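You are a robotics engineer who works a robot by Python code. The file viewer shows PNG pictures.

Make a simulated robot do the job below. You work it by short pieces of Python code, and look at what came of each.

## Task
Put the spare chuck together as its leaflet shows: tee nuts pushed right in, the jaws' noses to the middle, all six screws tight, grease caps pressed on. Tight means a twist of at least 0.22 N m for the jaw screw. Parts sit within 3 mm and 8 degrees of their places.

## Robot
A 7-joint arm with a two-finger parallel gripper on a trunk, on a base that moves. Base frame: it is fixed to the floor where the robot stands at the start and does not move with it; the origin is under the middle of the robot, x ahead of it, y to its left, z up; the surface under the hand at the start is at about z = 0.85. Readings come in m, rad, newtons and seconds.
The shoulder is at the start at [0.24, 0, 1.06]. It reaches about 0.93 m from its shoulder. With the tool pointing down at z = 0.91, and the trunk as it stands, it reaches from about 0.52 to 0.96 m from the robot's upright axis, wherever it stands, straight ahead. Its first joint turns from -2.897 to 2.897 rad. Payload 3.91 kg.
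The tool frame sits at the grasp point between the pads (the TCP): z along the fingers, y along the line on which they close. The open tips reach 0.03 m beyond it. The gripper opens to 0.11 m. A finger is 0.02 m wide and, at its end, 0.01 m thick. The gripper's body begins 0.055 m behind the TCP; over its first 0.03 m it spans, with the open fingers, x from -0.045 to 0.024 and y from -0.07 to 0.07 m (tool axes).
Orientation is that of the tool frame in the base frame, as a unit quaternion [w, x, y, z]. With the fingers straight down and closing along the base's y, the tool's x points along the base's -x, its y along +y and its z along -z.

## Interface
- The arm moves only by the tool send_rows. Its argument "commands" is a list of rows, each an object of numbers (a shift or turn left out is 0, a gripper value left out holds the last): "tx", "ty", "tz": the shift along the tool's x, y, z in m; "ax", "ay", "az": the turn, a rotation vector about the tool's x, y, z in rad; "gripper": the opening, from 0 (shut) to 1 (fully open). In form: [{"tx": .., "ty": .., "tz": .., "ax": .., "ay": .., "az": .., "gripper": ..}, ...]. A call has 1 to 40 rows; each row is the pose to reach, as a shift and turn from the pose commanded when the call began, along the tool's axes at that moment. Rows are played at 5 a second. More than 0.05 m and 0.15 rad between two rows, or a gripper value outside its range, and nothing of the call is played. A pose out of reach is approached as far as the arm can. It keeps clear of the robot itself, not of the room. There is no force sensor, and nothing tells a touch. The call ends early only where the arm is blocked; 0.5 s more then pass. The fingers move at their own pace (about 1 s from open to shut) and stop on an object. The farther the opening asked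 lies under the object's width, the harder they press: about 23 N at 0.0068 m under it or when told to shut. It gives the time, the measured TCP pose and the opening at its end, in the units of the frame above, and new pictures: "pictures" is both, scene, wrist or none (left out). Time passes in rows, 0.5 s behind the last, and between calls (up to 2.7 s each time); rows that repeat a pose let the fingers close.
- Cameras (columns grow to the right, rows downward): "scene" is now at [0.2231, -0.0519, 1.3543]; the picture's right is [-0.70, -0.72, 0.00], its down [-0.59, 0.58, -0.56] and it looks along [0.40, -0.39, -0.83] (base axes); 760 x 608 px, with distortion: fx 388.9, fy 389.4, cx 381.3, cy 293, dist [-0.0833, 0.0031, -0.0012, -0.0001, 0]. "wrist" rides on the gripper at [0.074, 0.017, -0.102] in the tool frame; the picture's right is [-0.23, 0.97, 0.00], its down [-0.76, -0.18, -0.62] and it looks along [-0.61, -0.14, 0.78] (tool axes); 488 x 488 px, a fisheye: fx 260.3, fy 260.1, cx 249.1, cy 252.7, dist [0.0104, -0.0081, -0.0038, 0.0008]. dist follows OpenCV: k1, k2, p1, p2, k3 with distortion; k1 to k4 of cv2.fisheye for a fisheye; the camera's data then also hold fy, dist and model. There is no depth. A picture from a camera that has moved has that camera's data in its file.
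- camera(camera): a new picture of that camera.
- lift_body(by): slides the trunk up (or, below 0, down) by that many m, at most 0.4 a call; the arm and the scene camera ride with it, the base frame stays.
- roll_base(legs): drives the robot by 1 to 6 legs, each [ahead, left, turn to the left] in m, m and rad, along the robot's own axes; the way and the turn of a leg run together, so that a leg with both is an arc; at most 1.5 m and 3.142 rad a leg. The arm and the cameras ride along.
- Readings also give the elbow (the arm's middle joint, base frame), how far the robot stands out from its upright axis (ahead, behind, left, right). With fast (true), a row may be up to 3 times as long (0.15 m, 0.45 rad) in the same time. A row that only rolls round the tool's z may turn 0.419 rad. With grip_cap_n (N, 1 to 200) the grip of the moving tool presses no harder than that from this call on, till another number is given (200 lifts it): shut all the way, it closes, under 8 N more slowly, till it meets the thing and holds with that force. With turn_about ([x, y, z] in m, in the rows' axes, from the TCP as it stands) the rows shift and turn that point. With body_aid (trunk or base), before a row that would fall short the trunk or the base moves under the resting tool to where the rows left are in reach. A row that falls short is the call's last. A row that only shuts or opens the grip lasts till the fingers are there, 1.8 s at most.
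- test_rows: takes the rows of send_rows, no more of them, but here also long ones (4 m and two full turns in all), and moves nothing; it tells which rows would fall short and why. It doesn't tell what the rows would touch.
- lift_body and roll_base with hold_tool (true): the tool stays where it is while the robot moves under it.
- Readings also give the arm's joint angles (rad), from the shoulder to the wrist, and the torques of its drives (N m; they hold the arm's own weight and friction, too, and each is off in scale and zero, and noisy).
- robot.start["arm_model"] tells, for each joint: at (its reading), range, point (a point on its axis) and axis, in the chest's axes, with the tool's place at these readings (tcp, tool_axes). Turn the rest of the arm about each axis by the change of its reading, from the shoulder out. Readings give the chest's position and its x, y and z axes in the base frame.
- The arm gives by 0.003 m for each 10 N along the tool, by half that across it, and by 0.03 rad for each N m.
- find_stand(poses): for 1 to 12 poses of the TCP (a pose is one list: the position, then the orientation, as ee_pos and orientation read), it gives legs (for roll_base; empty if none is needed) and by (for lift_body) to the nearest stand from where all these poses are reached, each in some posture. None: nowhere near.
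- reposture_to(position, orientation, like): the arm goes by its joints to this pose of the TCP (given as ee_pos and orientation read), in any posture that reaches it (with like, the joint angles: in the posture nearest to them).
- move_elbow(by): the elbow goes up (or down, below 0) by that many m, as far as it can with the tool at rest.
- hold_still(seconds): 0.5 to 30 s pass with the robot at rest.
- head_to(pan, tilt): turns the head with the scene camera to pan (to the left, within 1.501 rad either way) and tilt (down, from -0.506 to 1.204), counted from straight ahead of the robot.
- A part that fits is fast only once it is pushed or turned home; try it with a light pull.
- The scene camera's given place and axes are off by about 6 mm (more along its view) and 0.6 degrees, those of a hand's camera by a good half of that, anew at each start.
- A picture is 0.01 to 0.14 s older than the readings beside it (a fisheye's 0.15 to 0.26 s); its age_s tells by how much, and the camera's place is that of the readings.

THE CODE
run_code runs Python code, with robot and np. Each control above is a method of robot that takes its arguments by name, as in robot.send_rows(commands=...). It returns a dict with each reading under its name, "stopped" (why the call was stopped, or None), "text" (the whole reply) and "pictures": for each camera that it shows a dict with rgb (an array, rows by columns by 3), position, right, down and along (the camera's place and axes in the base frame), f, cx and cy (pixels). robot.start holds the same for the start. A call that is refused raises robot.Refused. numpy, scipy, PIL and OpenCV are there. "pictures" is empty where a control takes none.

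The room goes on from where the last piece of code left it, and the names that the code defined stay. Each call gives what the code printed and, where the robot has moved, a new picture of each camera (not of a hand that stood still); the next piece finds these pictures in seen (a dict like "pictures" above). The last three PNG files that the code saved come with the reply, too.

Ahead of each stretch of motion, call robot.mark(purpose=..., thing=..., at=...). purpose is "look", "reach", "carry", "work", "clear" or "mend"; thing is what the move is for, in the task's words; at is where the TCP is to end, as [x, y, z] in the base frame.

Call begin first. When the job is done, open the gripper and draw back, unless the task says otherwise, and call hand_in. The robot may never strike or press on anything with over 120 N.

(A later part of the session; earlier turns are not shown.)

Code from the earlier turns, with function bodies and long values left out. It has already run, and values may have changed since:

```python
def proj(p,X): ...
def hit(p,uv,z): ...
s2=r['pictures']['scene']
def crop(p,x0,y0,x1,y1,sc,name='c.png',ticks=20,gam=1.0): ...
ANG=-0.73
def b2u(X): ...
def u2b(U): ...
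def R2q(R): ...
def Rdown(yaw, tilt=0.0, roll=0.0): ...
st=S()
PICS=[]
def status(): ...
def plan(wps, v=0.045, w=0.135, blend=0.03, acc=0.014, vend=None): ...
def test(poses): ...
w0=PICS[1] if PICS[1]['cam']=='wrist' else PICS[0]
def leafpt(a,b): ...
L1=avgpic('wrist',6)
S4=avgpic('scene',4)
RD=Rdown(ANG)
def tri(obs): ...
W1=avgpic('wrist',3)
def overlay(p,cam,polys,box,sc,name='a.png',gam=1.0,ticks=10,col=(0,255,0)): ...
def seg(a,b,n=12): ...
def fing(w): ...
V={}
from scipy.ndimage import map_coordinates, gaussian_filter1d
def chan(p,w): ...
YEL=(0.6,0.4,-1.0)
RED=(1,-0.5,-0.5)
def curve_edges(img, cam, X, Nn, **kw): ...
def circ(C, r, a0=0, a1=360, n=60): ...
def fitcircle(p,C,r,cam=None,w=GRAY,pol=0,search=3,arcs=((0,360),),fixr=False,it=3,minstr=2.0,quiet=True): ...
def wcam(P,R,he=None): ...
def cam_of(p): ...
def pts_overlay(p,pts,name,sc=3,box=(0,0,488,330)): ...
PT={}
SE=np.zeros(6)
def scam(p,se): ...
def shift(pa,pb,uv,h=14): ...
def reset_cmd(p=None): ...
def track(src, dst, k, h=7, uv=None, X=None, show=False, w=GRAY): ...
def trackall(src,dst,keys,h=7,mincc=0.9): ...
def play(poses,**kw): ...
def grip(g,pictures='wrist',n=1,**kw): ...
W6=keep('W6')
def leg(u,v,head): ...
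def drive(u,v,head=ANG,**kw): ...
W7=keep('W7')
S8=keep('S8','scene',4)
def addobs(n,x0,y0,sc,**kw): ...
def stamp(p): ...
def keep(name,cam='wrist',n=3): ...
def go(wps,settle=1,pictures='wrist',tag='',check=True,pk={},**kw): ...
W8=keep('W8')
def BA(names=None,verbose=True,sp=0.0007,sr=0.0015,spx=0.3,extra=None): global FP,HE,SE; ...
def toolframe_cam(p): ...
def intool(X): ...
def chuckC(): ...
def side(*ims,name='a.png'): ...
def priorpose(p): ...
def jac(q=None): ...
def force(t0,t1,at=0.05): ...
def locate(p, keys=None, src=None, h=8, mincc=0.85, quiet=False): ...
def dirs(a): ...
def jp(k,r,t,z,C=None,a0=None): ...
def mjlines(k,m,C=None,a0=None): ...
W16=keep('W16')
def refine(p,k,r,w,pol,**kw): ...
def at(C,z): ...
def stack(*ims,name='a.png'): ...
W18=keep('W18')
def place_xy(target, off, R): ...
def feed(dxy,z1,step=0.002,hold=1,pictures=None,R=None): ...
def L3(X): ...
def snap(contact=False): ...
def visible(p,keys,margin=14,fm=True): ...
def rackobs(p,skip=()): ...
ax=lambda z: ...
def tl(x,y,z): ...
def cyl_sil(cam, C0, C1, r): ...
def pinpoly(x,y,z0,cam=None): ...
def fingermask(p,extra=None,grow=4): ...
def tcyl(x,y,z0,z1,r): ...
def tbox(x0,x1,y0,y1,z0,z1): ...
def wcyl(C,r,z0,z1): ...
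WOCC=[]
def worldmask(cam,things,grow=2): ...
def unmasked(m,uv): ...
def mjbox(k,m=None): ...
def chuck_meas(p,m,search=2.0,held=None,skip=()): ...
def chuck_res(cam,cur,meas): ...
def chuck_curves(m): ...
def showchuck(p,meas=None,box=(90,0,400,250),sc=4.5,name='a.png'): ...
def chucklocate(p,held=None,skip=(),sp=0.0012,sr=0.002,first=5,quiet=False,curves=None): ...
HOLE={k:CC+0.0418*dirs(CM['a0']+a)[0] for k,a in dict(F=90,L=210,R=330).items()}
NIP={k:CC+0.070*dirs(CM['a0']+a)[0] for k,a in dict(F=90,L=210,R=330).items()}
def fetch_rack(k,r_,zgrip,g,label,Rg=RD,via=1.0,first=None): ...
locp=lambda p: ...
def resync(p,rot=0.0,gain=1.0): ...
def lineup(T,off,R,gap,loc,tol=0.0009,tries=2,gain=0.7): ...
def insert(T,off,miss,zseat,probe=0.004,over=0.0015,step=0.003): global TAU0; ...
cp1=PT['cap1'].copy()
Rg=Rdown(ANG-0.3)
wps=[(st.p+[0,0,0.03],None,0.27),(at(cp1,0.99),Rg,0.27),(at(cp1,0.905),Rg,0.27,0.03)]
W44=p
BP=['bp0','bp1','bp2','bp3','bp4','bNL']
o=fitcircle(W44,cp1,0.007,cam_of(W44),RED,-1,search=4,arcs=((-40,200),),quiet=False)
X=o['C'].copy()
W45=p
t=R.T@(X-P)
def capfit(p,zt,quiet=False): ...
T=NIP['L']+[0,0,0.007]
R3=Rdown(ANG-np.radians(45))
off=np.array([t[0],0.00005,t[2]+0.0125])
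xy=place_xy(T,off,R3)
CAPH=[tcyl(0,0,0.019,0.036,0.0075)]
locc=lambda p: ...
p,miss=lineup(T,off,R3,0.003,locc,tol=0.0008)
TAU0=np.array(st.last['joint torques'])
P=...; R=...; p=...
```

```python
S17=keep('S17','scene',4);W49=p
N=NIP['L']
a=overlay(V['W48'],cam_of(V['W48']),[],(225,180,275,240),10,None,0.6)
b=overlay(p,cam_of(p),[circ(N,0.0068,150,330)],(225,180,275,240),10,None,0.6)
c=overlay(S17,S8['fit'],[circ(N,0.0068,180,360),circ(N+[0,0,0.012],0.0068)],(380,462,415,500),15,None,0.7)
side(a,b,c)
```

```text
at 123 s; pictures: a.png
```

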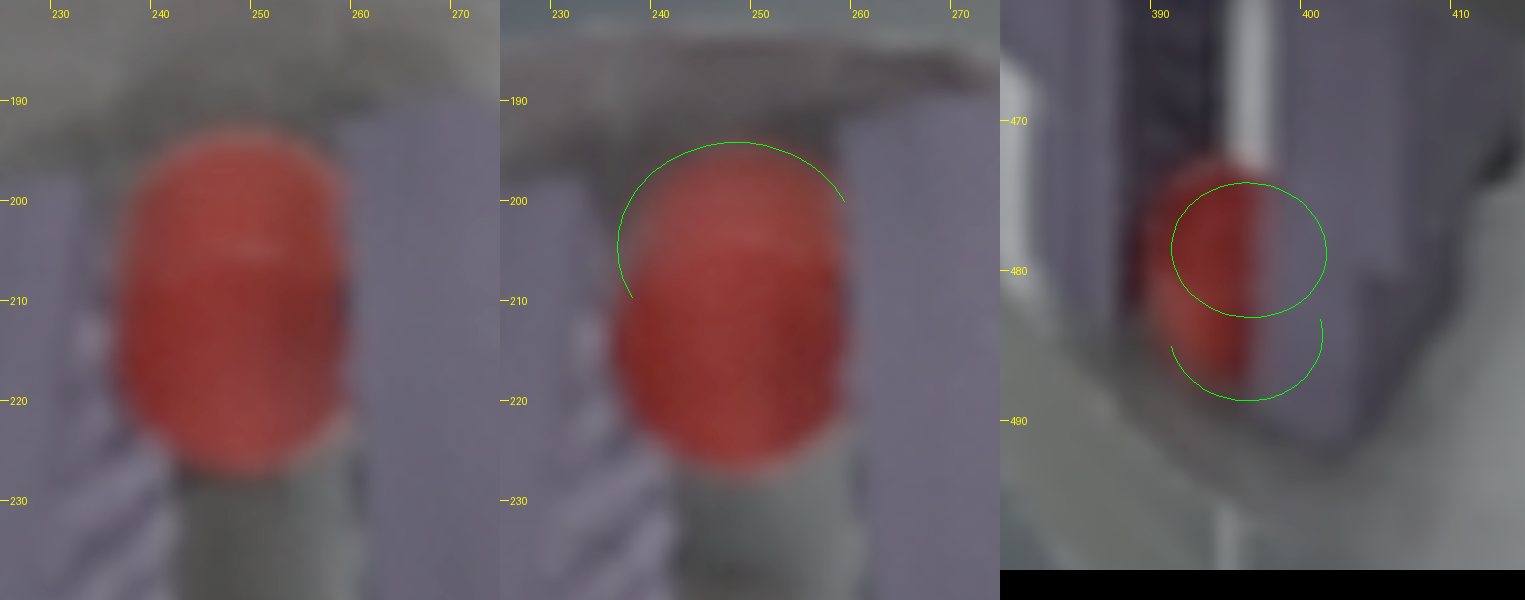

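```python
d=u2b([-0.0007,-0.0008,0]);z0=st.p[2]
r=play([(st.p+d*0.5+[0,0,0.001],R3,None),(st.p+d+[0,0,0.0025],R3,None)]+[(st.p+d+[0,0,0.003],R3,None)]*3);print(st.mp[2],st.p[2],force(TAU0,r['joint torques']))
p=snap(True);P,R=locc(p);print(b2u(P+R@off-T)*1e3);capfit(p,t[2])
```

```text
0.9619 0.9625 [ 5.9  3.6 -0. ]
chuck W50 n 75 med 0.32 uvz [0.2713 0.4449 0.9604] d [ 0.9 -0.5 -1.1  0.3  0.1  0.4]
[ 0.7394  0.3448 -7.5334]
  cap top [-0.8005 -0.7098 21.7867] r 5.92 bottom [ 0.0162  0.1132 34.2867]
at 124 s; pictures: scene, wrist
```

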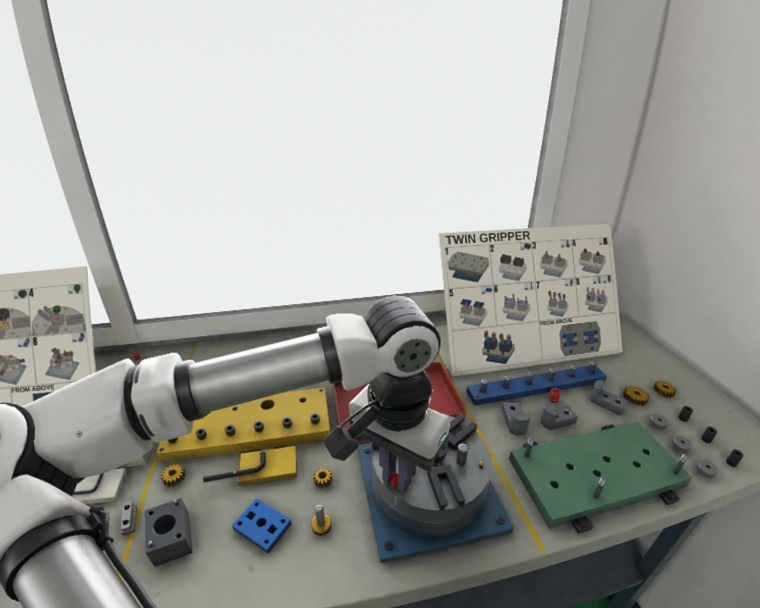

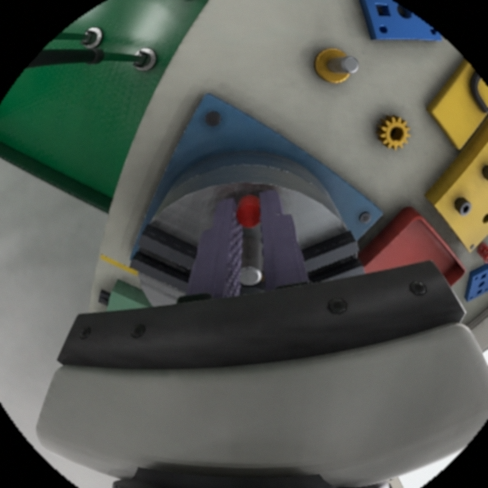

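```python
d=u2b([0.0016,0.0012,0]);p0=at(st.p+d,0)
r=play([(p0+[0,0,z],R3,None) for z in (0.961,0.958,0.9555,0.954,0.954,0.954,0.954)]);print('press',st.mp[2],st.p[2],force(TAU0,r['joint torques']))
p=snap(True);P,R=locc(p);print(b2u(P+R@off-T)*1e3);capfit(p,t[2])
r=play([(p0+[0,0,z],R3,None) for z in (0.958,0.961,0.9635,0.9635,0.9635,0.9635)]);print('pull',st.mp[2],st.p[2],force(TAU0,r['joint torques']))
p=snap(True);P,R=locc(p);print(b2u(P+R@off-T)*1e3);capfit(p,t[2])
```

```text
press 0.9597 0.954 [ 0.   0.6 12.9]
chuck W51 n 74 med 0.30 uvz [0.272  0.4452 0.9583] d [ 0.8  0.2 -1.2  0.2 -0.2 -0.5]
[ 1.2373  0.5219 -9.6993]
  cap top [-0.6871 -0.5794 21.7867] r 6.07 bottom [-0.1047 -0.0001 34.2867]
pull 0.9653 0.9635 [2.2 1.9 0.5]
chuck W52 n 75 med 0.32 uvz [0.2713 0.4446 0.963 ] d [-0.4 -0.6 -1.7  0.2  0.2 -0.2]
[ 0.6378  0.0205 -4.9714]
  cap top [-0.8209 -0.6459 21.7867] r 5.94 bottom [ 0.1568 -0.0381 34.2867]
at 127 s; pictures: scene, wrist
```

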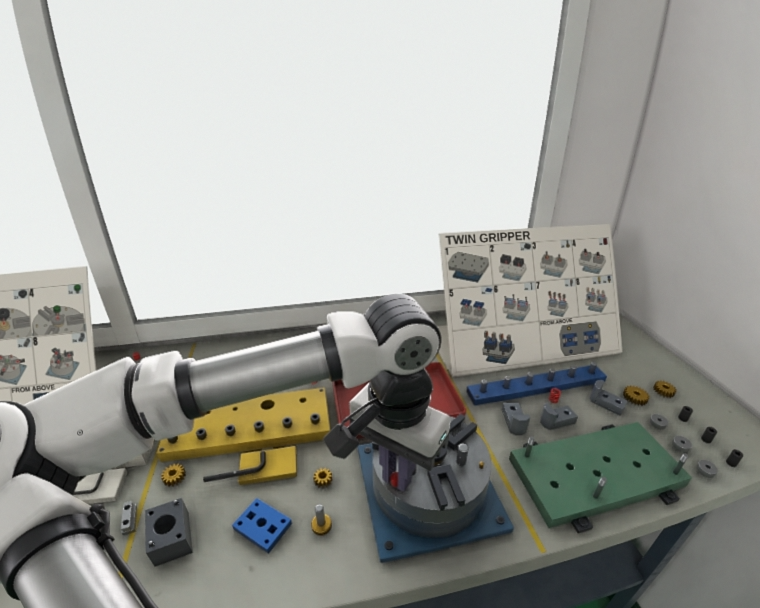

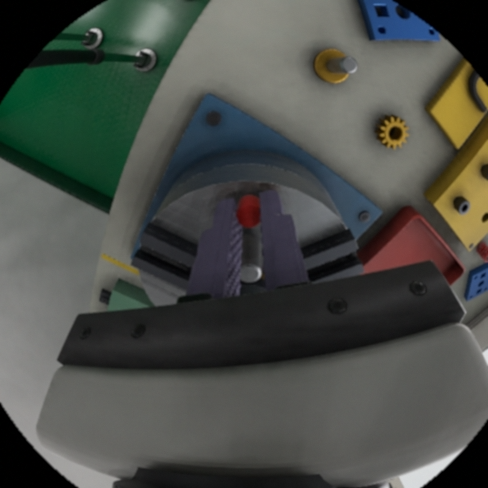

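```python
robot.mark(purpose="mend",thing="grease cap",at=L3(at(T,0.969)))
r=play([(p0+[0,0,0.961],R3,None),(p0+[0,0,0.9595],R3,None),(p0+[0,0,0.9595],R3,0.2)],pictures=None)
r=go([(p0+[0,0,0.979],R3,0.2,0.01)],settle=3,acc=0.008);status()
p=snap();P,R=chucklocate(p);W53=p;S18=keep('S18','scene',4)
for h in (0.010,0.012,0.014): o=fitcircle(p,NIP['L']+[0,0,h],0.0068,cam_of(p),RED,-1,arcs=((-50,140),),search=4,quiet=False)
o=fitcircle(p,NIP['L'],0.0068,cam_of(p),RED,-1,arcs=((160,290),),search=4,fixr=True,quiet=False);print(b2u(NIP['L']))
b=overlay(p,cam_of(p),[circ(N,0.0068,150,330),circ(N+[0,0,0.012],0.0068)],(225,170,275,230),10,None,0.6)
c=overlay(S18,S8['fit'],[circ(N,0.0068,180,360),circ(N+[0,0,0.012],0.0068)],(380,462,415,500),15,None,0.7)
side(b,c,showchuck(p,p['meas'],(100,80,400,300),2.6,None))
```

```text
t 129.1 stopped None | uvz [0.2717 0.4442 0.9801] err mm [-0.7  0.8  1.1] rot mrad [-1.3 -4.3  2.6] w 0.022 
 q [-0.859  1.759  1.272  2.267  1.236  1.676  2.473] base [-0.2055, -0.0416, -0.723] chest z 1.06 elbow [-0.0784  0.368   1.1401]
chuck W53 n 65 med 0.25 uvz [0.2716 0.445  0.9796] d [ 0.3 -0.2 -0.3  0.1  0.3  0.6]
  circle uvz [0.2722 0.4457 0.9367] r 7.03 mm rms 0.13 px n 31
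  circle uvz [0.2714 0.4451 0.9387] r 6.93 mm rms 0.13 px n 31
  circle uvz [0.2705 0.4446 0.9407] r 6.83 mm rms 0.13 px n 31
  circle uvz [0.271  0.4449 0.9267] r 6.80 mm rms 0.08 px n 21
[0.2705 0.4443 0.9267]
at 129 s; pictures: scene, wrist, a.png
```

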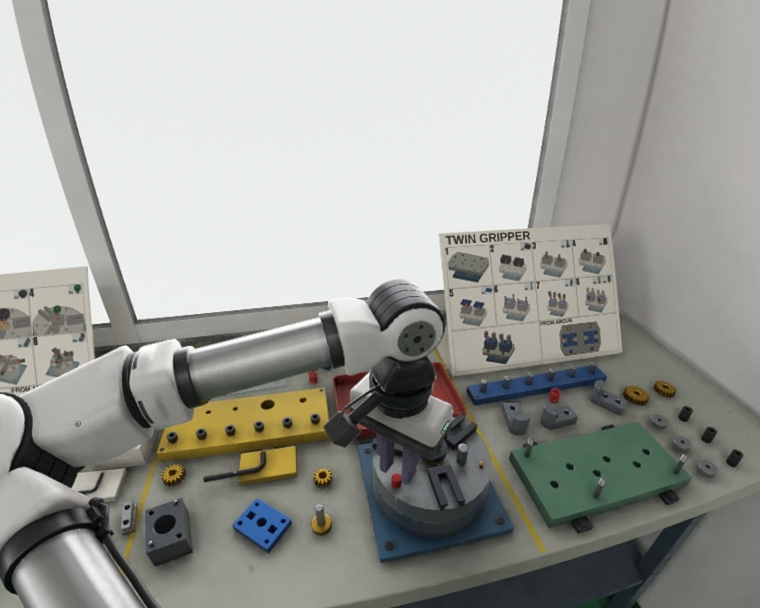

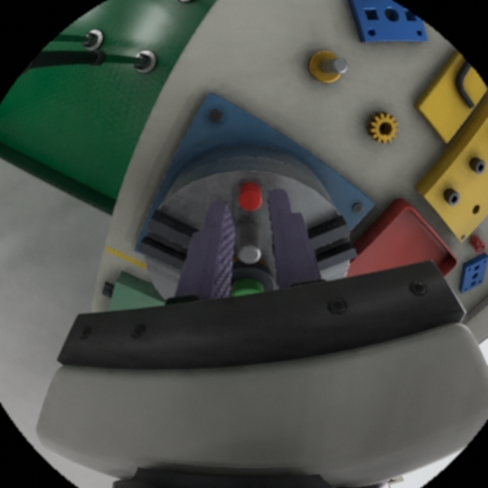

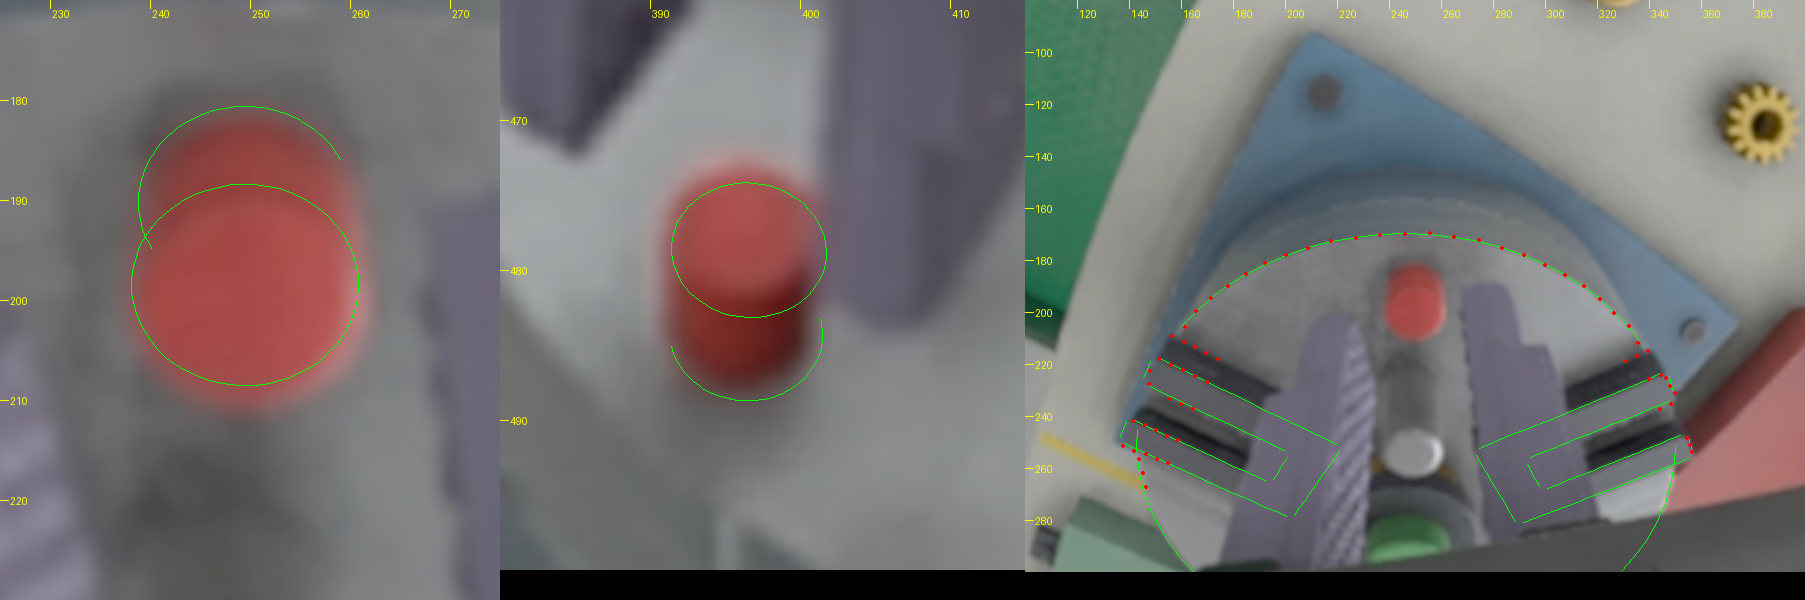

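```python
resync(W53,0.5)
robot.mark(purpose="work",thing="grease cap",at=L3(at(T,0.969)))
Nc=u2b([0.2710,0.4448,0]);TAU0=np.array(st.last['joint torques'])
r=play([(Nc+[0,0,0.978],R3,0.1),(Nc+[0,0,0.976],R3,0.0),(Nc+[0,0,0.974],R3,0.0),(Nc+[0,0,0.972],R3,0.0)],pictures=None);print(st.w,st.mp[2],force(TAU0,r['joint torques']))
for z in (0.967,0.962,0.957):
    F=feed(None,z,step=0.0025,hold=3,pictures='wrist');p=snap(True);P,R=chucklocate(p,sp=0.002)
```

```text
0.0 0.9726 [-0.1 -0.1  0.8]
feed z cmd 0.9670 read 0.9725 (err 5.5) F [-0.5  0.1 10.6] w 0.0
chuck W54 n 106 med 0.22 uvz [0.2709 0.4444 0.9705] d [ 0.3 -0.2 -1.5  0.1 -0.1  0.1]
feed z cmd 0.9620 read 0.9724 (err 10.4) F [-1.2 -0.  22.8] w 0.0
chuck W55 n 106 med 0.25 uvz [0.2709 0.4442 0.9704] d [-0.1  0.1 -1.3  0.2 -0.3 -0.6]
feed z cmd 0.9570 read 0.9723 (err 15.3) F [-1.9 -0.1 34.7] w 0.0
chuck W56 n 108 med 0.25 uvz [0.2708 0.4441 0.9702] d [-0.7 -0.6 -2.   0.3 -0.1 -0.1]
at 134 s; pictures: scene, wrist
```

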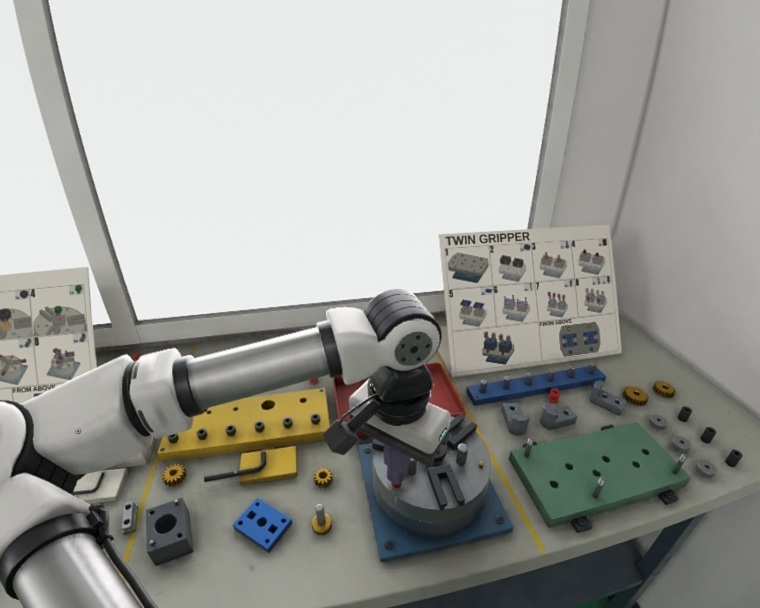

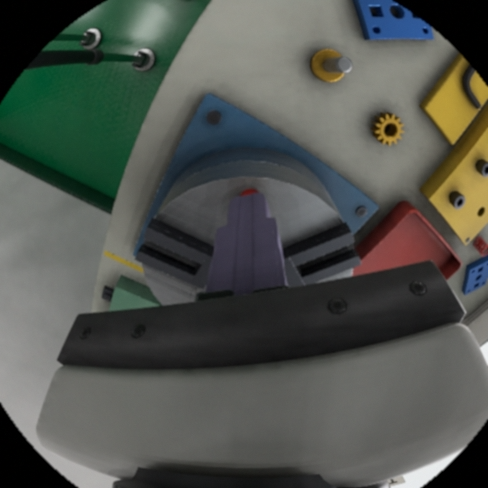

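```python
r=play([(Nc+[0,0,0.966],R3,0.0),(Nc+[0,0,0.974],R3,0.0),(Nc+[0,0,0.974],R3,0.2),(Nc+[0,0,0.968],R3,0.2),(Nc+[0,0,0.9625],R3,0.2)],pictures=None)
r=grip(0.0,pictures=None,grip_cap_n=1.5);print(st.w,st.mp[2]);TAU0=np.array(r['joint torques'])
r=play([(Nc+[0,0,z],R3,None) for z in (0.964,0.966,0.968,0.968,0.968,0.968)]);print(st.w,st.mp[2],force(TAU0,r['joint torques']))
p=snap(True);P,R=chucklocate(p,CAPH);S19=keep('S19','scene',4)
for h in (0.0136,0.019): o=fitcircle(p,NIP['L']+[0,0,h],0.0068,cam_of(p),RED,-1,arcs=((-20,110),),search=5,fixr=True,quiet=False)
b=overlay(p,cam_of(p),[circ(N,0.0068,150,330),circ(N+[0,0,0.0136],0.0068)],(225,180,275,240),10,None,0.6)
c=overlay(S19,S8['fit'],[circ(N,0.0068,180,360),circ(N+[0,0,0.0136],0.0068)],(380,462,415,500),15,None,0.7)
side(b,c)
```

```text
0.0135 0.9635
0.0136 0.9677 [-0.2  0.1 -1.9]
chuck W57 n 74 med 0.25 uvz [0.2707 0.4445 0.967 ] d [-0.1 -0.1 -0.5 -0.1  0.3 -0.3]
  circle uvz [0.2707 0.4443 0.9403] r 6.80 mm rms 0.28 px n 21
  circle uvz [0.2679 0.4424 0.9457] r 6.80 mm rms 0.31 px n 18
at 139 s; pictures: scene, wrist, a.png
```

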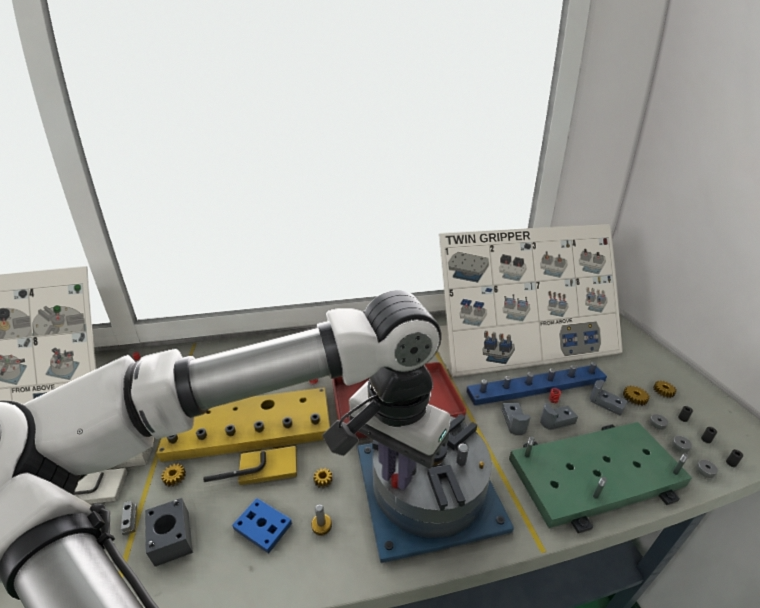

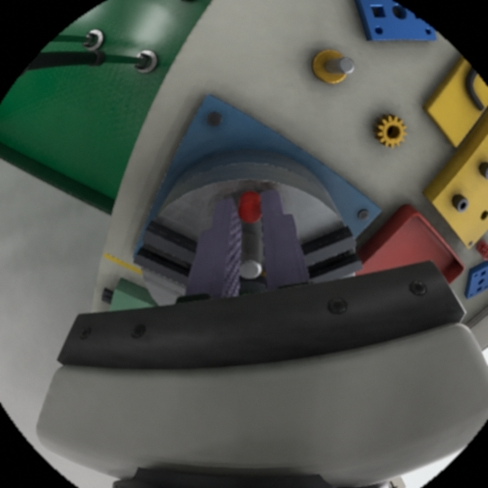

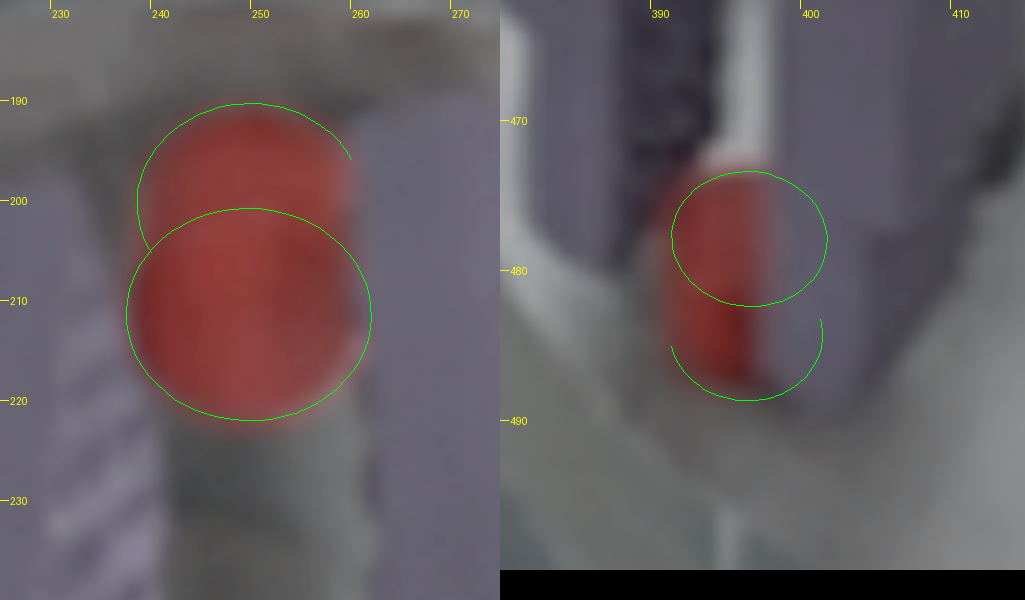

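```python
robot.mark(purpose="clear",thing="grease cap",at=L3(at(st.p,1.0)))
r=play([(st.p,R3,0.22)],pictures=None,grip_cap_n=200)
WOCC.append(wcyl(NIP['L'],0.007,0.927,0.941))
side(crop(S4,480,255,590,450,4.5,None,10,0.8),crop(s2,130,380,260,608,3.85,None,10,0.8),crop(S8,70,250,200,450,4.4,None,10,0.8))
crop(W16,400,180,488,330,6,'b.png',10,0.8)
```

```text
at 139 s; pictures: scene, wrist, a.png, b.png
```

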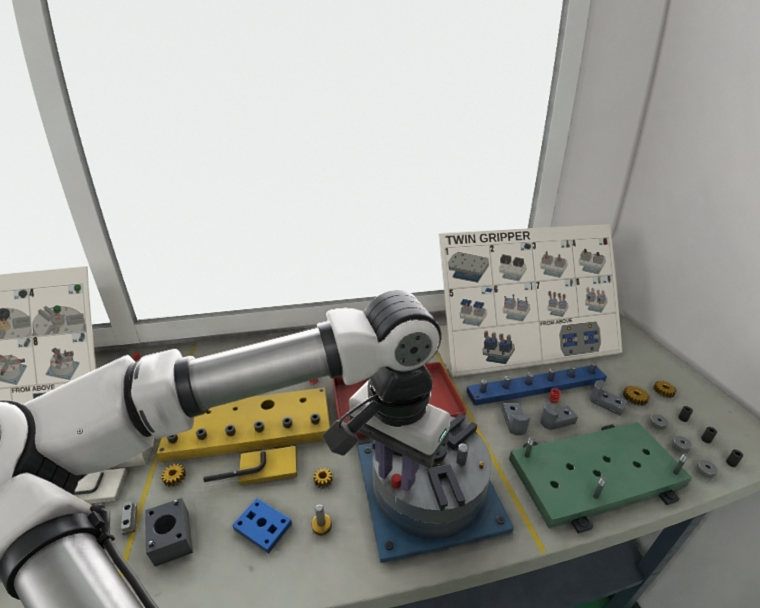

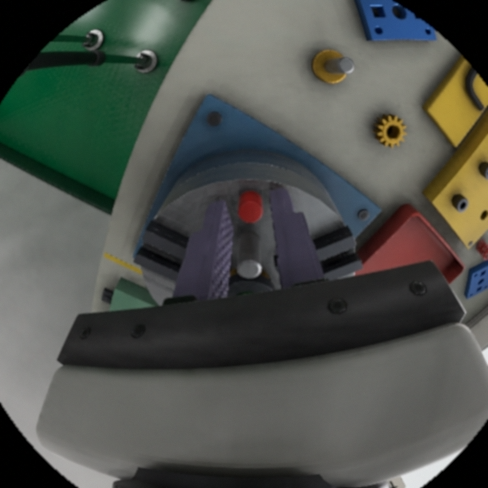

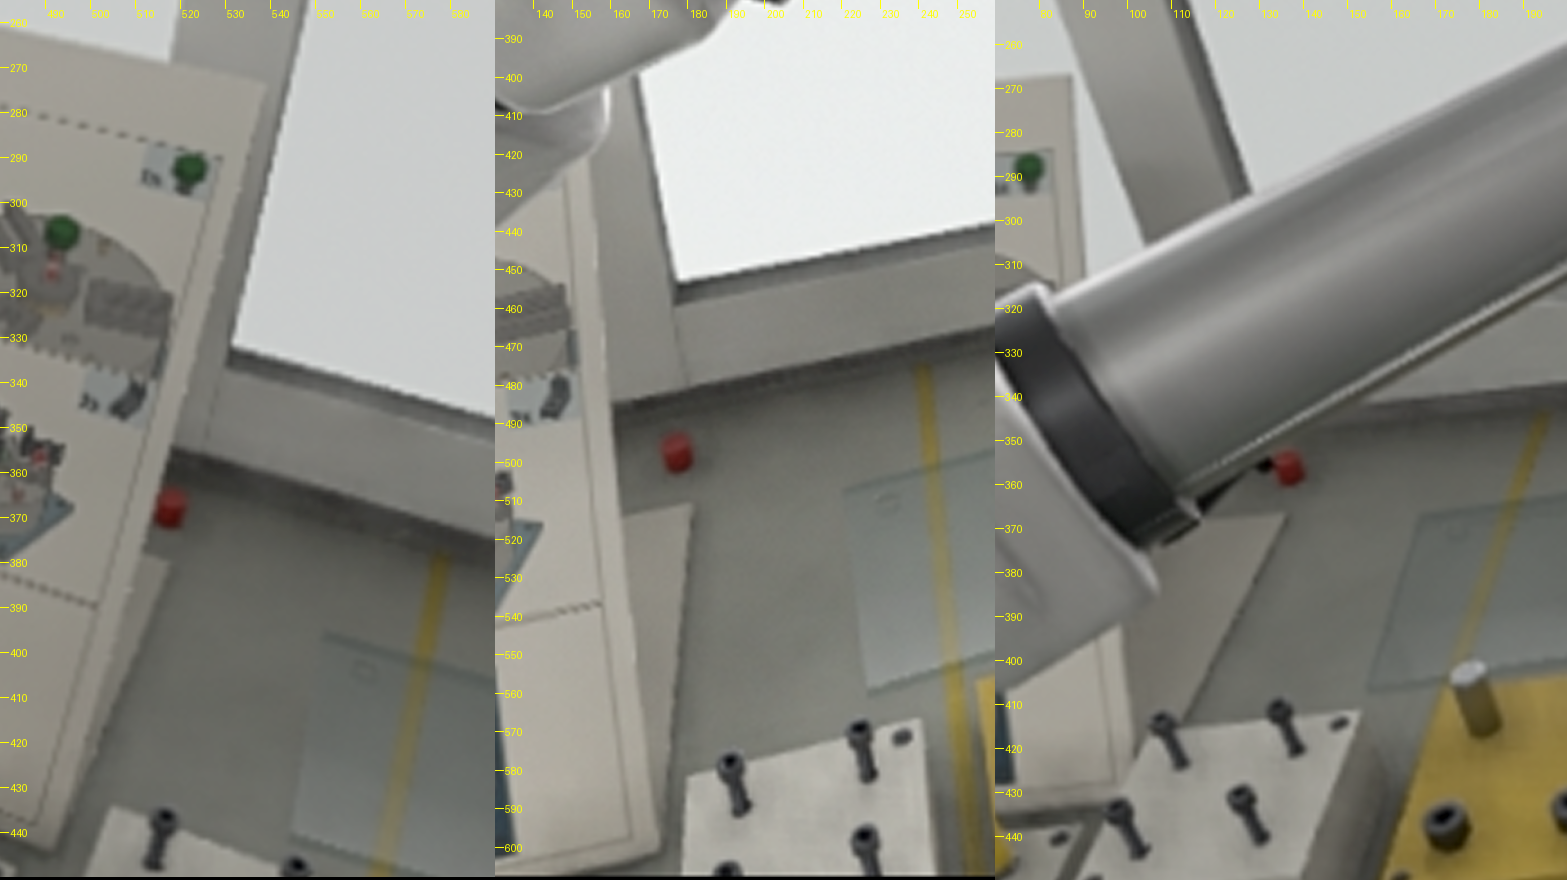

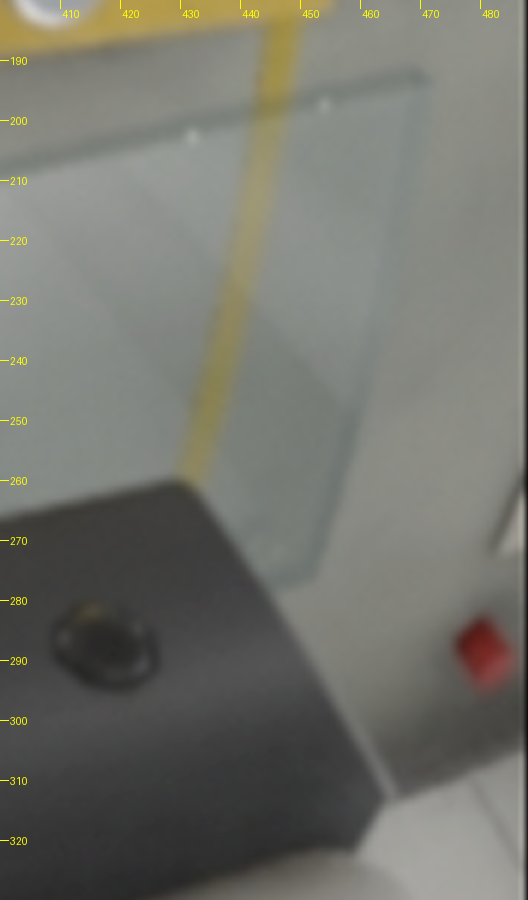

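```python
c4=cam_of(S4);c8=cam_of(S8);c2=scam(s2,SE);c16=cam_of(W16);cL=cam_of(L1)
def T3(name,*obs):
    X,e=tri(list(obs));print(name,b2u(X),[list(x) for x in e]);return X
s4=lambda x,y:(c4,(480+x/4.5,255+y/4.5));s2_=lambda x,y:(c2,(130+(x-495)/3.85,380+y/3.85));s8=lambda x,y:(c8,(70+(x-995)/4.4,250+y/4.4));w16=lambda x,y:(c16,(400+x/6,180+y/6))
cap3=T3('cap3 mid',s4(171,508),s2_(678,453),s8(1289,468),w16(484,653))
T3('leaf top right',s4(267,82),s8(1072,75))
T3('leaf foot back',s4(169,561),s2_(692,503),s8(1286,513),w16(497,556))
T3('leaf bottom right',s4(52,850),s2_(662,857),s8(1138,787))
T3('window corner glass',s4(233,345),s2_(678,283))
T3('frame bottom at mullion',s4(207,455),s2_(690,387),w16(520,762) if 0 else s2_(690,387))
T3('yellow end',s4(440,553),s2_(924,367),s8(1541,416))
T3('glass corner',s4(322,632),s2_(843,489),s8(1421,513),w16(316,577))
for nm,(c,uv) in dict(a=s4(207,455),b=s2_(690,387),c=s8(1500,390),d=w16(400,797),e=s2_(990,322)).items(): print(nm,[b2u(hit(c,uv,z))[:2] for z in (0.85,0.86,0.87)])
# bench height: the yellow line u is seen from several places
def yline(p,u0,v0,v1,z):
    c=cam_of(p);vs=np.linspace(v0,v1,15);us=np.linspace(u0-0.012,u0+0.012,49);G=u2b(np.stack(np.broadcast_arrays(us[None,:],vs[:,None],z),-1));uv=proj(c,G);I=map_coordinates(chan(p,YEL),[uv[...,1],uv[...,0]],order=1).mean(0);I=np.maximum(I-np.median(I)-0.2*(I.max()-np.median(I)),0);return (I*us).sum()/I.sum()
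for z in (0.846,0.85):
    print(z,[round(yline(p,-0.108,0.42,0.47,z),4) for p in (W7,w0,S4 if 0 else S8)],[round(yline(p,-0.108,0.56,0.6,z),4) for p in (W7,w0,V['W27'],V['W39'],V['W33'],S4)],[round(yline(p,0.452,0.37,0.45,z),4) for p in (W8,W18,V['W35'],V['W38'],S8)])
```

```text
cap3 mid [-0.2247  0.9102  0.8557] [[np.float64(-0.4), np.float64(-1.1)], [np.float64(1.0), np.float64(0.6)], [np.float64(-0.1), np.float64(-0.0)], [np.float64(0.0), np.float64(-0.5)]]
leaf top right [-0.2149  0.8361  1.1122] [[np.float64(0.0), np.float64(-0.1)], [np.float64(0.0), np.float64(0.1)]]
leaf foot back [-0.217   0.8777  0.8509] [[np.float64(-0.2), np.float64(-1.1)], [np.float64(0.7), np.float64(0.6)], [np.float64(0.1), np.float64(-0.0)], [np.float64(0.0), np.float64(-0.6)]]
leaf bottom right [-0.2154  0.6828  0.858 ] [[np.float64(0.4), np.float64(-1.1)], [np.float64(0.5), np.float64(-1.2)], [np.float64(-0.6), np.float64(1.9)]]
window corner glass [-0.215   0.9366  0.9363] [[np.float64(-0.0), np.float64(-0.8)], [np.float64(0.3), np.float64(0.8)]]
frame bottom at mullion [-0.2132  0.9059  0.8963] [[np.float64(0.1), np.float64(-1.7)], [np.float64(0.3), np.float64(0.9)], [np.float64(0.3), np.float64(0.9)]]
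yellow end [-0.1038  0.9439  0.8501] [[np.float64(-0.1), np.float64(-0.6)], [np.float64(0.4), np.float64(0.8)], [np.float64(0.0), np.float64(-0.2)]]
glass corner [-0.1454  0.861   0.8537] [[np.float64(-0.1), np.float64(-1.6)], [np.float64(0.9), np.float64(0.6)], [np.float64(-0.2), np.float64(0.4)], [np.float64(-0.1), np.float64(-0.6)]]
a [array([-0.2173,  0.9647]), array([-0.2162,  0.9507]), array([-0.2151,  0.9367])]
b [array([-0.2262,  0.9708]), array([-0.2236,  0.9574]), array([-0.2209,  0.944 ])]
c [array([-0.132,  0.973]), array([-0.1261,  0.9575]), array([-0.1203,  0.942 ])]
d [array([-0.2296,  0.9803]), array([-0.2143,  0.9616]), array([-0.1989,  0.943 ])]
e [array([-0.0667,  0.9736]), array([-0.0669,  0.9602]), array([-0.067 ,  0.9468])]
0.846 [np.float64(-0.1044), np.float64(-0.1024), np.float64(-0.1032)] [np.float64(-0.1048), np.float64(-0.1032), np.float64(-0.1034), np.float64(-0.1026), np.float64(-0.1029), np.float64(-0.1009)] [np.float64(0.4551), np.float64(0.455), np.float64(0.4539), np.float64(0.4541), np.float64(0.4552)]
0.85 [np.float64(-0.1009), np.float64(-0.1008), np.float64(-0.1011)] [np.float64(-0.1014), np.float64(-0.1015), np.float64(-0.1012), np.float64(-0.1019), np.float64(-0.1015), np.float64(-0.1013)] [np.float64(0.453), np.float64(0.4527), np.float64(0.4532), np.float64(0.4532), np.float64(0.4532)]
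at 139 s; pictures: none, as the robot has not moved
```

```python
def boxlines(B):
    B=np.asarray(B);return [seg(B[i],B[j],4) for i in range(8) for j in range(i) if bin(i^j).count('1')==1]
HAND=[tbox(-0.045,0.024,-0.07,0.07,-0.085,-0.055),tbox(-0.04,0.03,-0.07,0.07,-0.115,-0.085),tbox(0.055,0.115,-0.012,0.046,-0.145,-0.08),tbox(-0.045,0.045,-0.045,0.045,-0.16,-0.115)]
def handpolys(P,R): return [l for B in HAND for l in boxlines(B@R.T+P)]+[circ(P+R@[0,0,-0.205],0.055)]
Sa=keep('Sa','scene',2);P,R=W57['pose'] if 'W57' in globals() else V['W57']['pose']
a=overlay(Sa,S8['fit'],handpolys(P,R),(310,280,480,500),4,None,0.8,20)
s35=[q for q in PICS if q['cam']=='scene'];P,R=W7['pose']
b=overlay(S8,S8['fit'],handpolys(P,R),(220,190,390,410),4,None,0.8,20);side(a,b)
def pose7(U,R): return L3(u2b(U))+R2q(R)
Rc3=Rdown(ANG+np.radians(225),np.radians(-45))
poses=[pose7([-0.625,0.385,0.882],Rdown(ANG+0.8)),pose7([-0.575,0.453,0.882],Rdown(ANG+1.57)),pose7([-0.21,0.895,0.88],Rc3),pose7([-0.118,0.508,0.882],RD),pose7([0.42,0.53,0.96],Rdown(ANG+2.1)),pose7([0.33,0.37,0.96],RD),pose7([0.391,0.445,0.96],Rdown(ANG+0.8))]
r=robot.find_stand(poses=poses);print(r['text'])
```

```text
legs: [[0.15, 0.225, 0.0]]
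by: -0.1
at 139 s; pictures: scene, wrist, a.png
```

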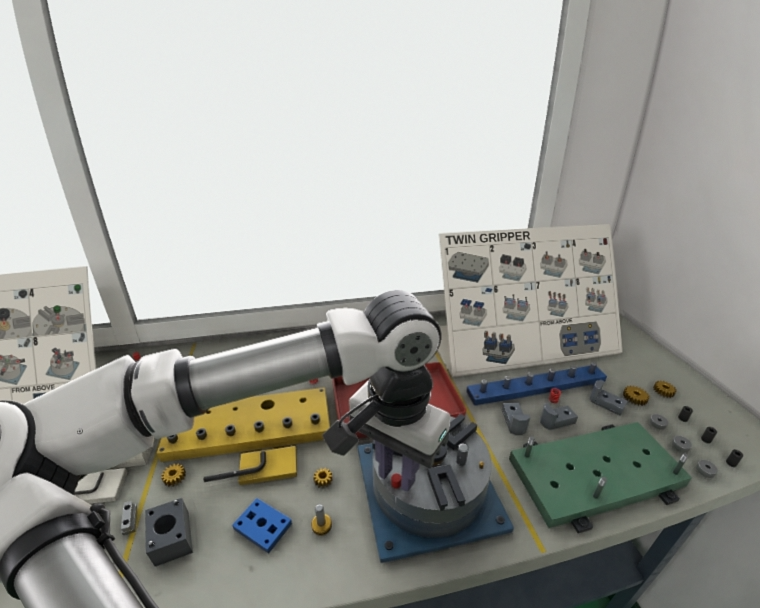

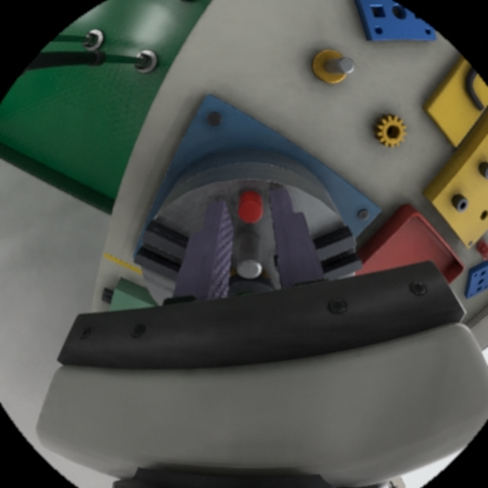

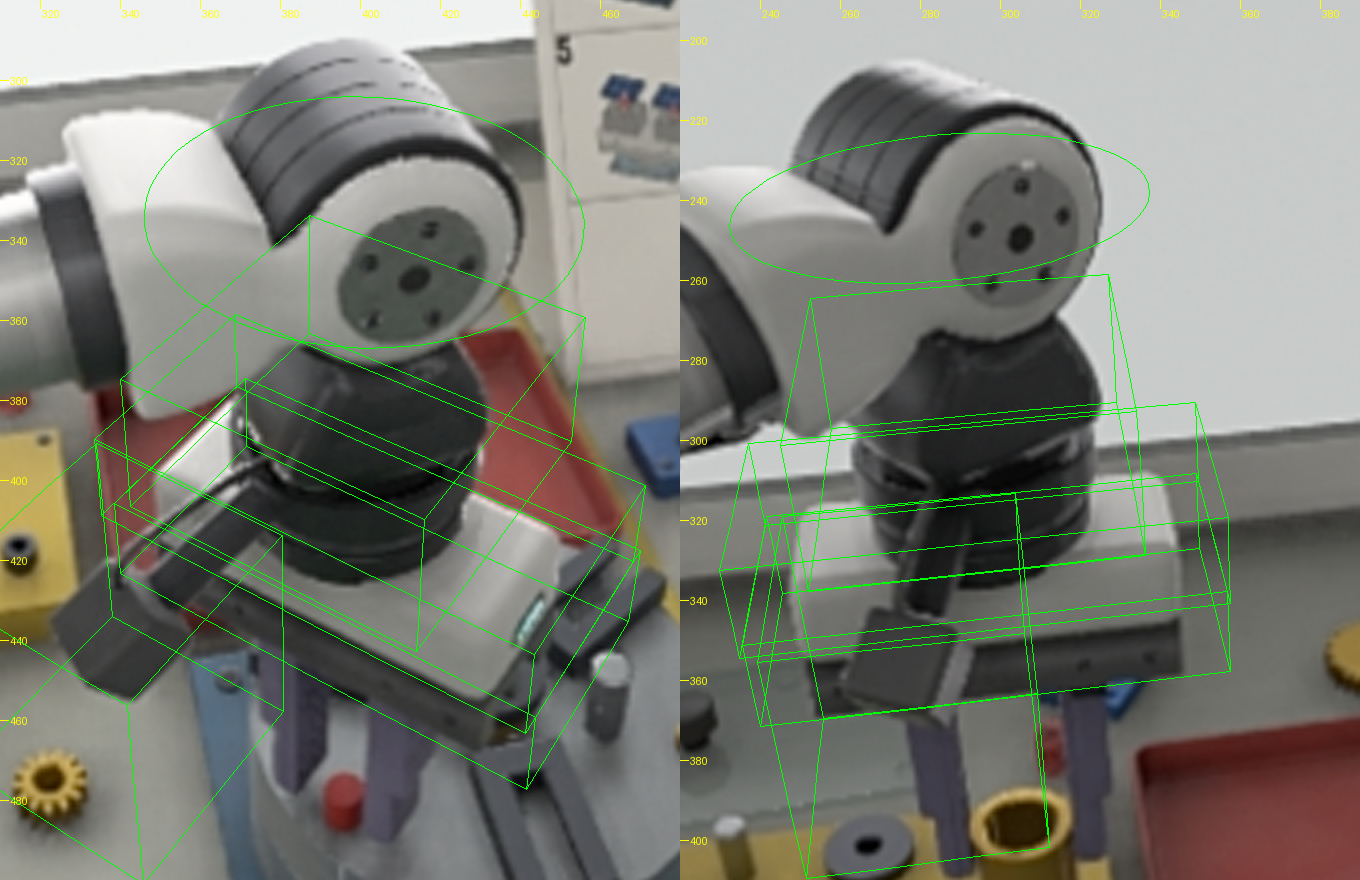

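```python
r=go([(at(st.p,1.0),None,0.25),(u2b([0.24,0.48,1.04]),RD,0.27)],settle=0,pictures=None)
robot.mark(purpose="reach",thing="grease cap",at=L3(u2b([-0.625,0.385,0.884])))
r=drive(-0.02,-0.03);status()
for p_,uv in ((W1,(364,5.5)),(W6,(416,151))): print(b2u(hit(cam_of(p_),uv,0.8635)))
Rg=Rdown(ANG+1.2);cp2=u2b([-0.6235,0.386,0.8636])
wps=[(u2b([-0.15,0.58,1.04]),Rdown(ANG+0.5),0.27),(u2b([-0.45,0.48,1.02]),Rdown(ANG+1.0),0.27),(at(cp2,0.98),Rg,0.27),(at(cp2,0.91),Rg,0.27,0.03)]
print(test(plan(wps+[(at(cp2,0.883),Rg,0.27)],blend=0.1)))
```

```text
base uv [-0.0186 -0.0279] heading -0.732
t 144.5 stopped None | uvz [0.0539 0.5752 1.0411] err mm [2.1 4.6 1.1] rot mrad [ 1.9 -0.7  0.6] w 0.0297 
 q [-0.949  1.913  1.227  2.112  1.101  1.672  1.904] base [-0.0084, 0.0325, -0.732] chest z 1.0624 elbow [-0.2744  0.4329  1.1928]
[-0.6158  0.3897  0.8635]
[-0.6156  0.387   0.8635]
every row is in reach
at 144 s; pictures: scene, wrist
```

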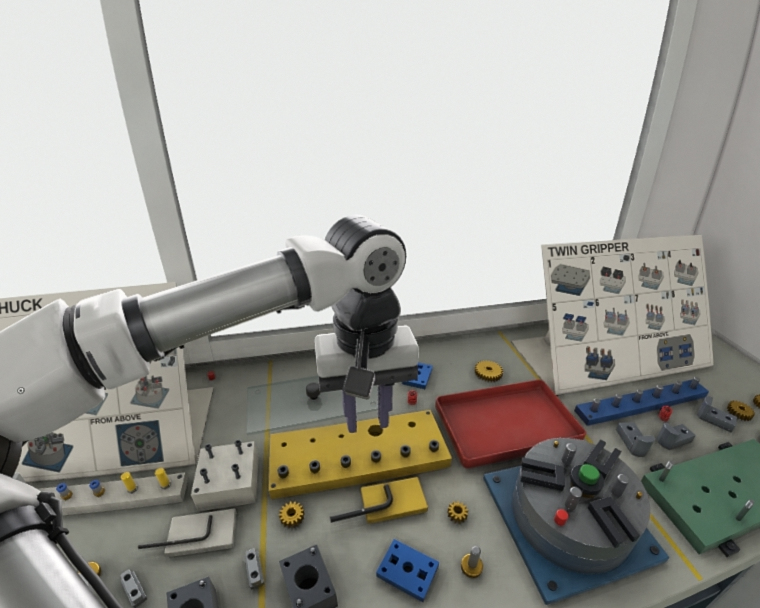

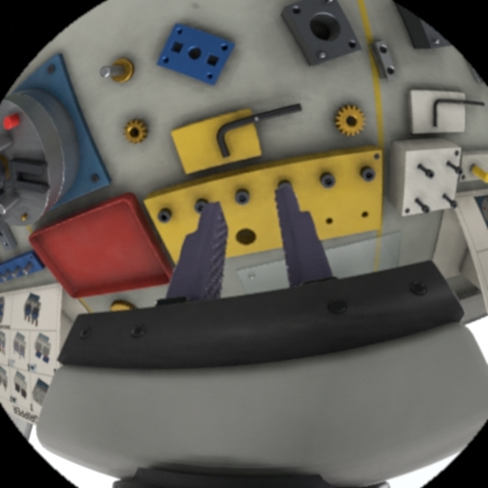

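```python
p=snap();reset_cmd(p);S20=keep('S20','scene',3);p['loose']=2
cp2=u2b([-0.6157,0.388,0.8636])
wps=[(u2b([-0.15,0.58,1.04]),Rdown(ANG+0.5),0.27),(u2b([-0.45,0.48,1.02]),Rdown(ANG+1.0),0.27),(at(cp2,0.98),Rg,0.27),(at(cp2,0.91),Rg,0.27,0.03)]
r=go(wps,settle=3,blend=0.1);status()
p=snap();Wc2=p
def capworld(p,X,search=8):
    c=cam_of(p);a=np.degrees(np.arctan2(*b2u(X-c['position'])[[1,0]]))
    o=fitcircle(p,X,0.0069,c,RED,-1,search=search,arcs=((a-110,a+110),));o2=fitcircle(p,o['C']-[0,0,0.0136],0.0069,c,RED,-1,search=3,arcs=((a+115,a+245),),fixr=True)
    print('  cap top',o['U'],'r %.2f n %d'%(o['r']*1e3,o['n']),'bottom',o2['U']);return o,o2
o,o2=capworld(p,cp2)
```

```text
t 149.4 stopped None | uvz [-0.616   0.3905  0.9096] err mm [ 2.1 -1.5 -0.4] rot mrad [ 0.   0.  -1.9] w 0.0297 
 q [-1.909  1.662  1.552  1.258  1.492  1.616  2.59 ] base [-0.008, 0.0326, -0.732] chest z 1.062 elbow [-0.3703  0.1269  1.0953]
  cap top [-0.6182  0.3865  0.8636] r 6.62 n 36 bottom [-0.619   0.3868  0.85  ]
at 149 s; pictures: scene, wrist
```

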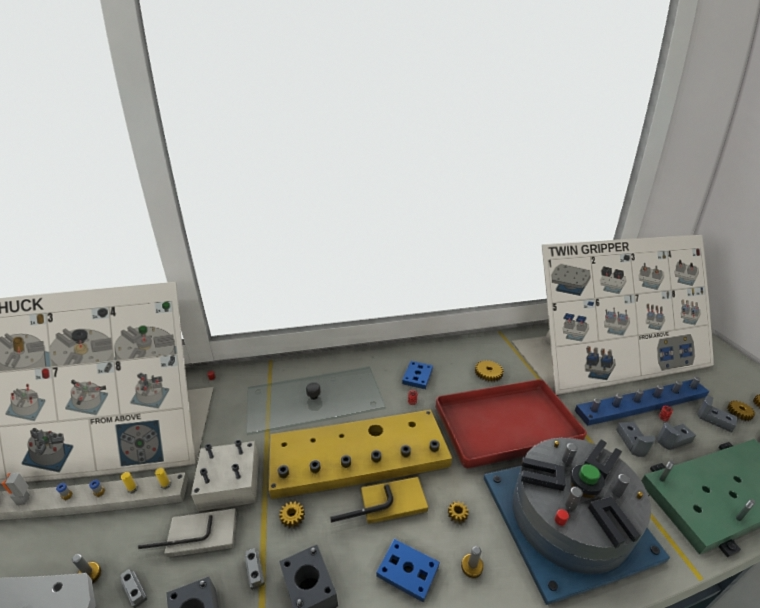

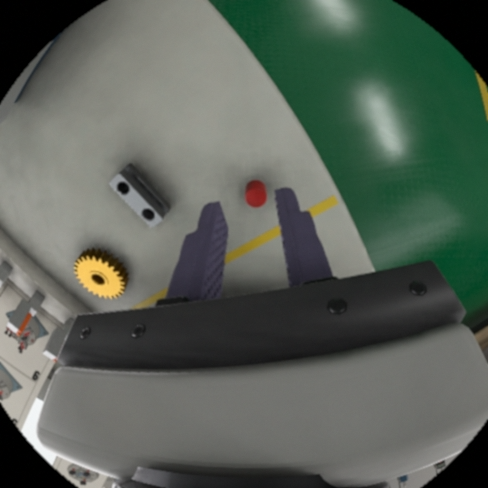

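```python
X=(o['C']+o2['C'])/2;resync(p,0.7)
r=go([(at(X,0.897),Rg,0.27,0.012),(at(X,0.8828),Rg,0.27,0.01)],settle=0,acc=0.008,pictures=None)
r=grip(0.0);p=snap();Wc2g=p;P,R=priorpose(p);zt=P[2]-0.0005-0.8636;print('width',st.w,'top z in tool',zt)
def capfit(p,zt,quiet=False):
    tc=toolframe_cam(p)
    o=fitcircle(p,[0,0,-zt],0.0068,tc,RED,-1,arcs=((30,150),),search=4,fixr=True);o2=fitcircle(p,[0,0,-zt-0.0136],0.0068,tc,RED,-1,arcs=((210,330),),search=4,fixr=True)
    if not quiet: print('  cap top',intool(o['C'])*1e3,'bottom',intool(o2['C'])*1e3)
    return intool(o['C']),intool(o2['C'])
a,b=capfit(p,zt);print('first cap, for comparison');capfit(W45,0.018)
T=NIP['R']+[0,0,0.009];R3=Rdown(ANG+np.radians(45));off=np.array([(a[0]+b[0])/2,0.0,zt+0.0136])
robot.mark(purpose="carry",thing="grease cap",at=L3(at(T,0.96)))
xy=place_xy(T,off,R3)
r=go([(at(st.p,0.99),None,None),(u2b([-0.42,0.5,1.03]),Rdown(ANG+1.1),None),(u2b([-0.02,0.6,1.04]),Rdown(ANG+0.9),None),(xy+[0,0,1.03],R3,None),(xy+[0,0,0.981],R3,None,0.02)],settle=3,blend=0.08);status()
p=snap();P,R=chucklocate(p,CAPH,first=7);print('miss',b2u(P+R@off-T)*1e3);capfit(p,zt)
side(overlay(p,cam_of(p),[circ(T,0.0032),circ(NIP['R'],0.0032)],(220,165,280,235),9,None,0.7),showchuck(p,p['meas'],(100,80,400,300),2.9,None))
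```

```text
width 0.0131 top z in tool 0.019151978610481457
  cap top [ 0.6537 -0.1255 19.152 ] bottom [-0.2616 -0.1881 32.752 ]
first cap, for comparison
  cap top [ 2.7605  0.3121 18.    ] bottom [ 2.2363  0.2509 31.6   ]
t 158.2 stopped None | uvz [0.3919 0.4441 0.9802] err mm [-0.8  0.4 -0.8] rot mrad [ 1.9  2.1 -1.4] w 0.0131 
 q [0.087 1.887 1.482 1.847 1.241 1.566 0.408] base [-0.008, 0.0326, -0.732] chest z 1.0616 elbow [0.0449 0.5461 1.1776]
chuck W61 n 87 med 0.18 uvz [0.3916 0.4446 0.9798] d [ 0.  -0.1 -0.9  0.2  0.2  0.2]
miss [-0.019  -0.4064 11.3275]
  cap top [ 0.3036  0.5979 19.152 ] bottom [-0.3657  0.4169 32.752 ]
at 158 s; pictures: scene, wrist, a.png
```

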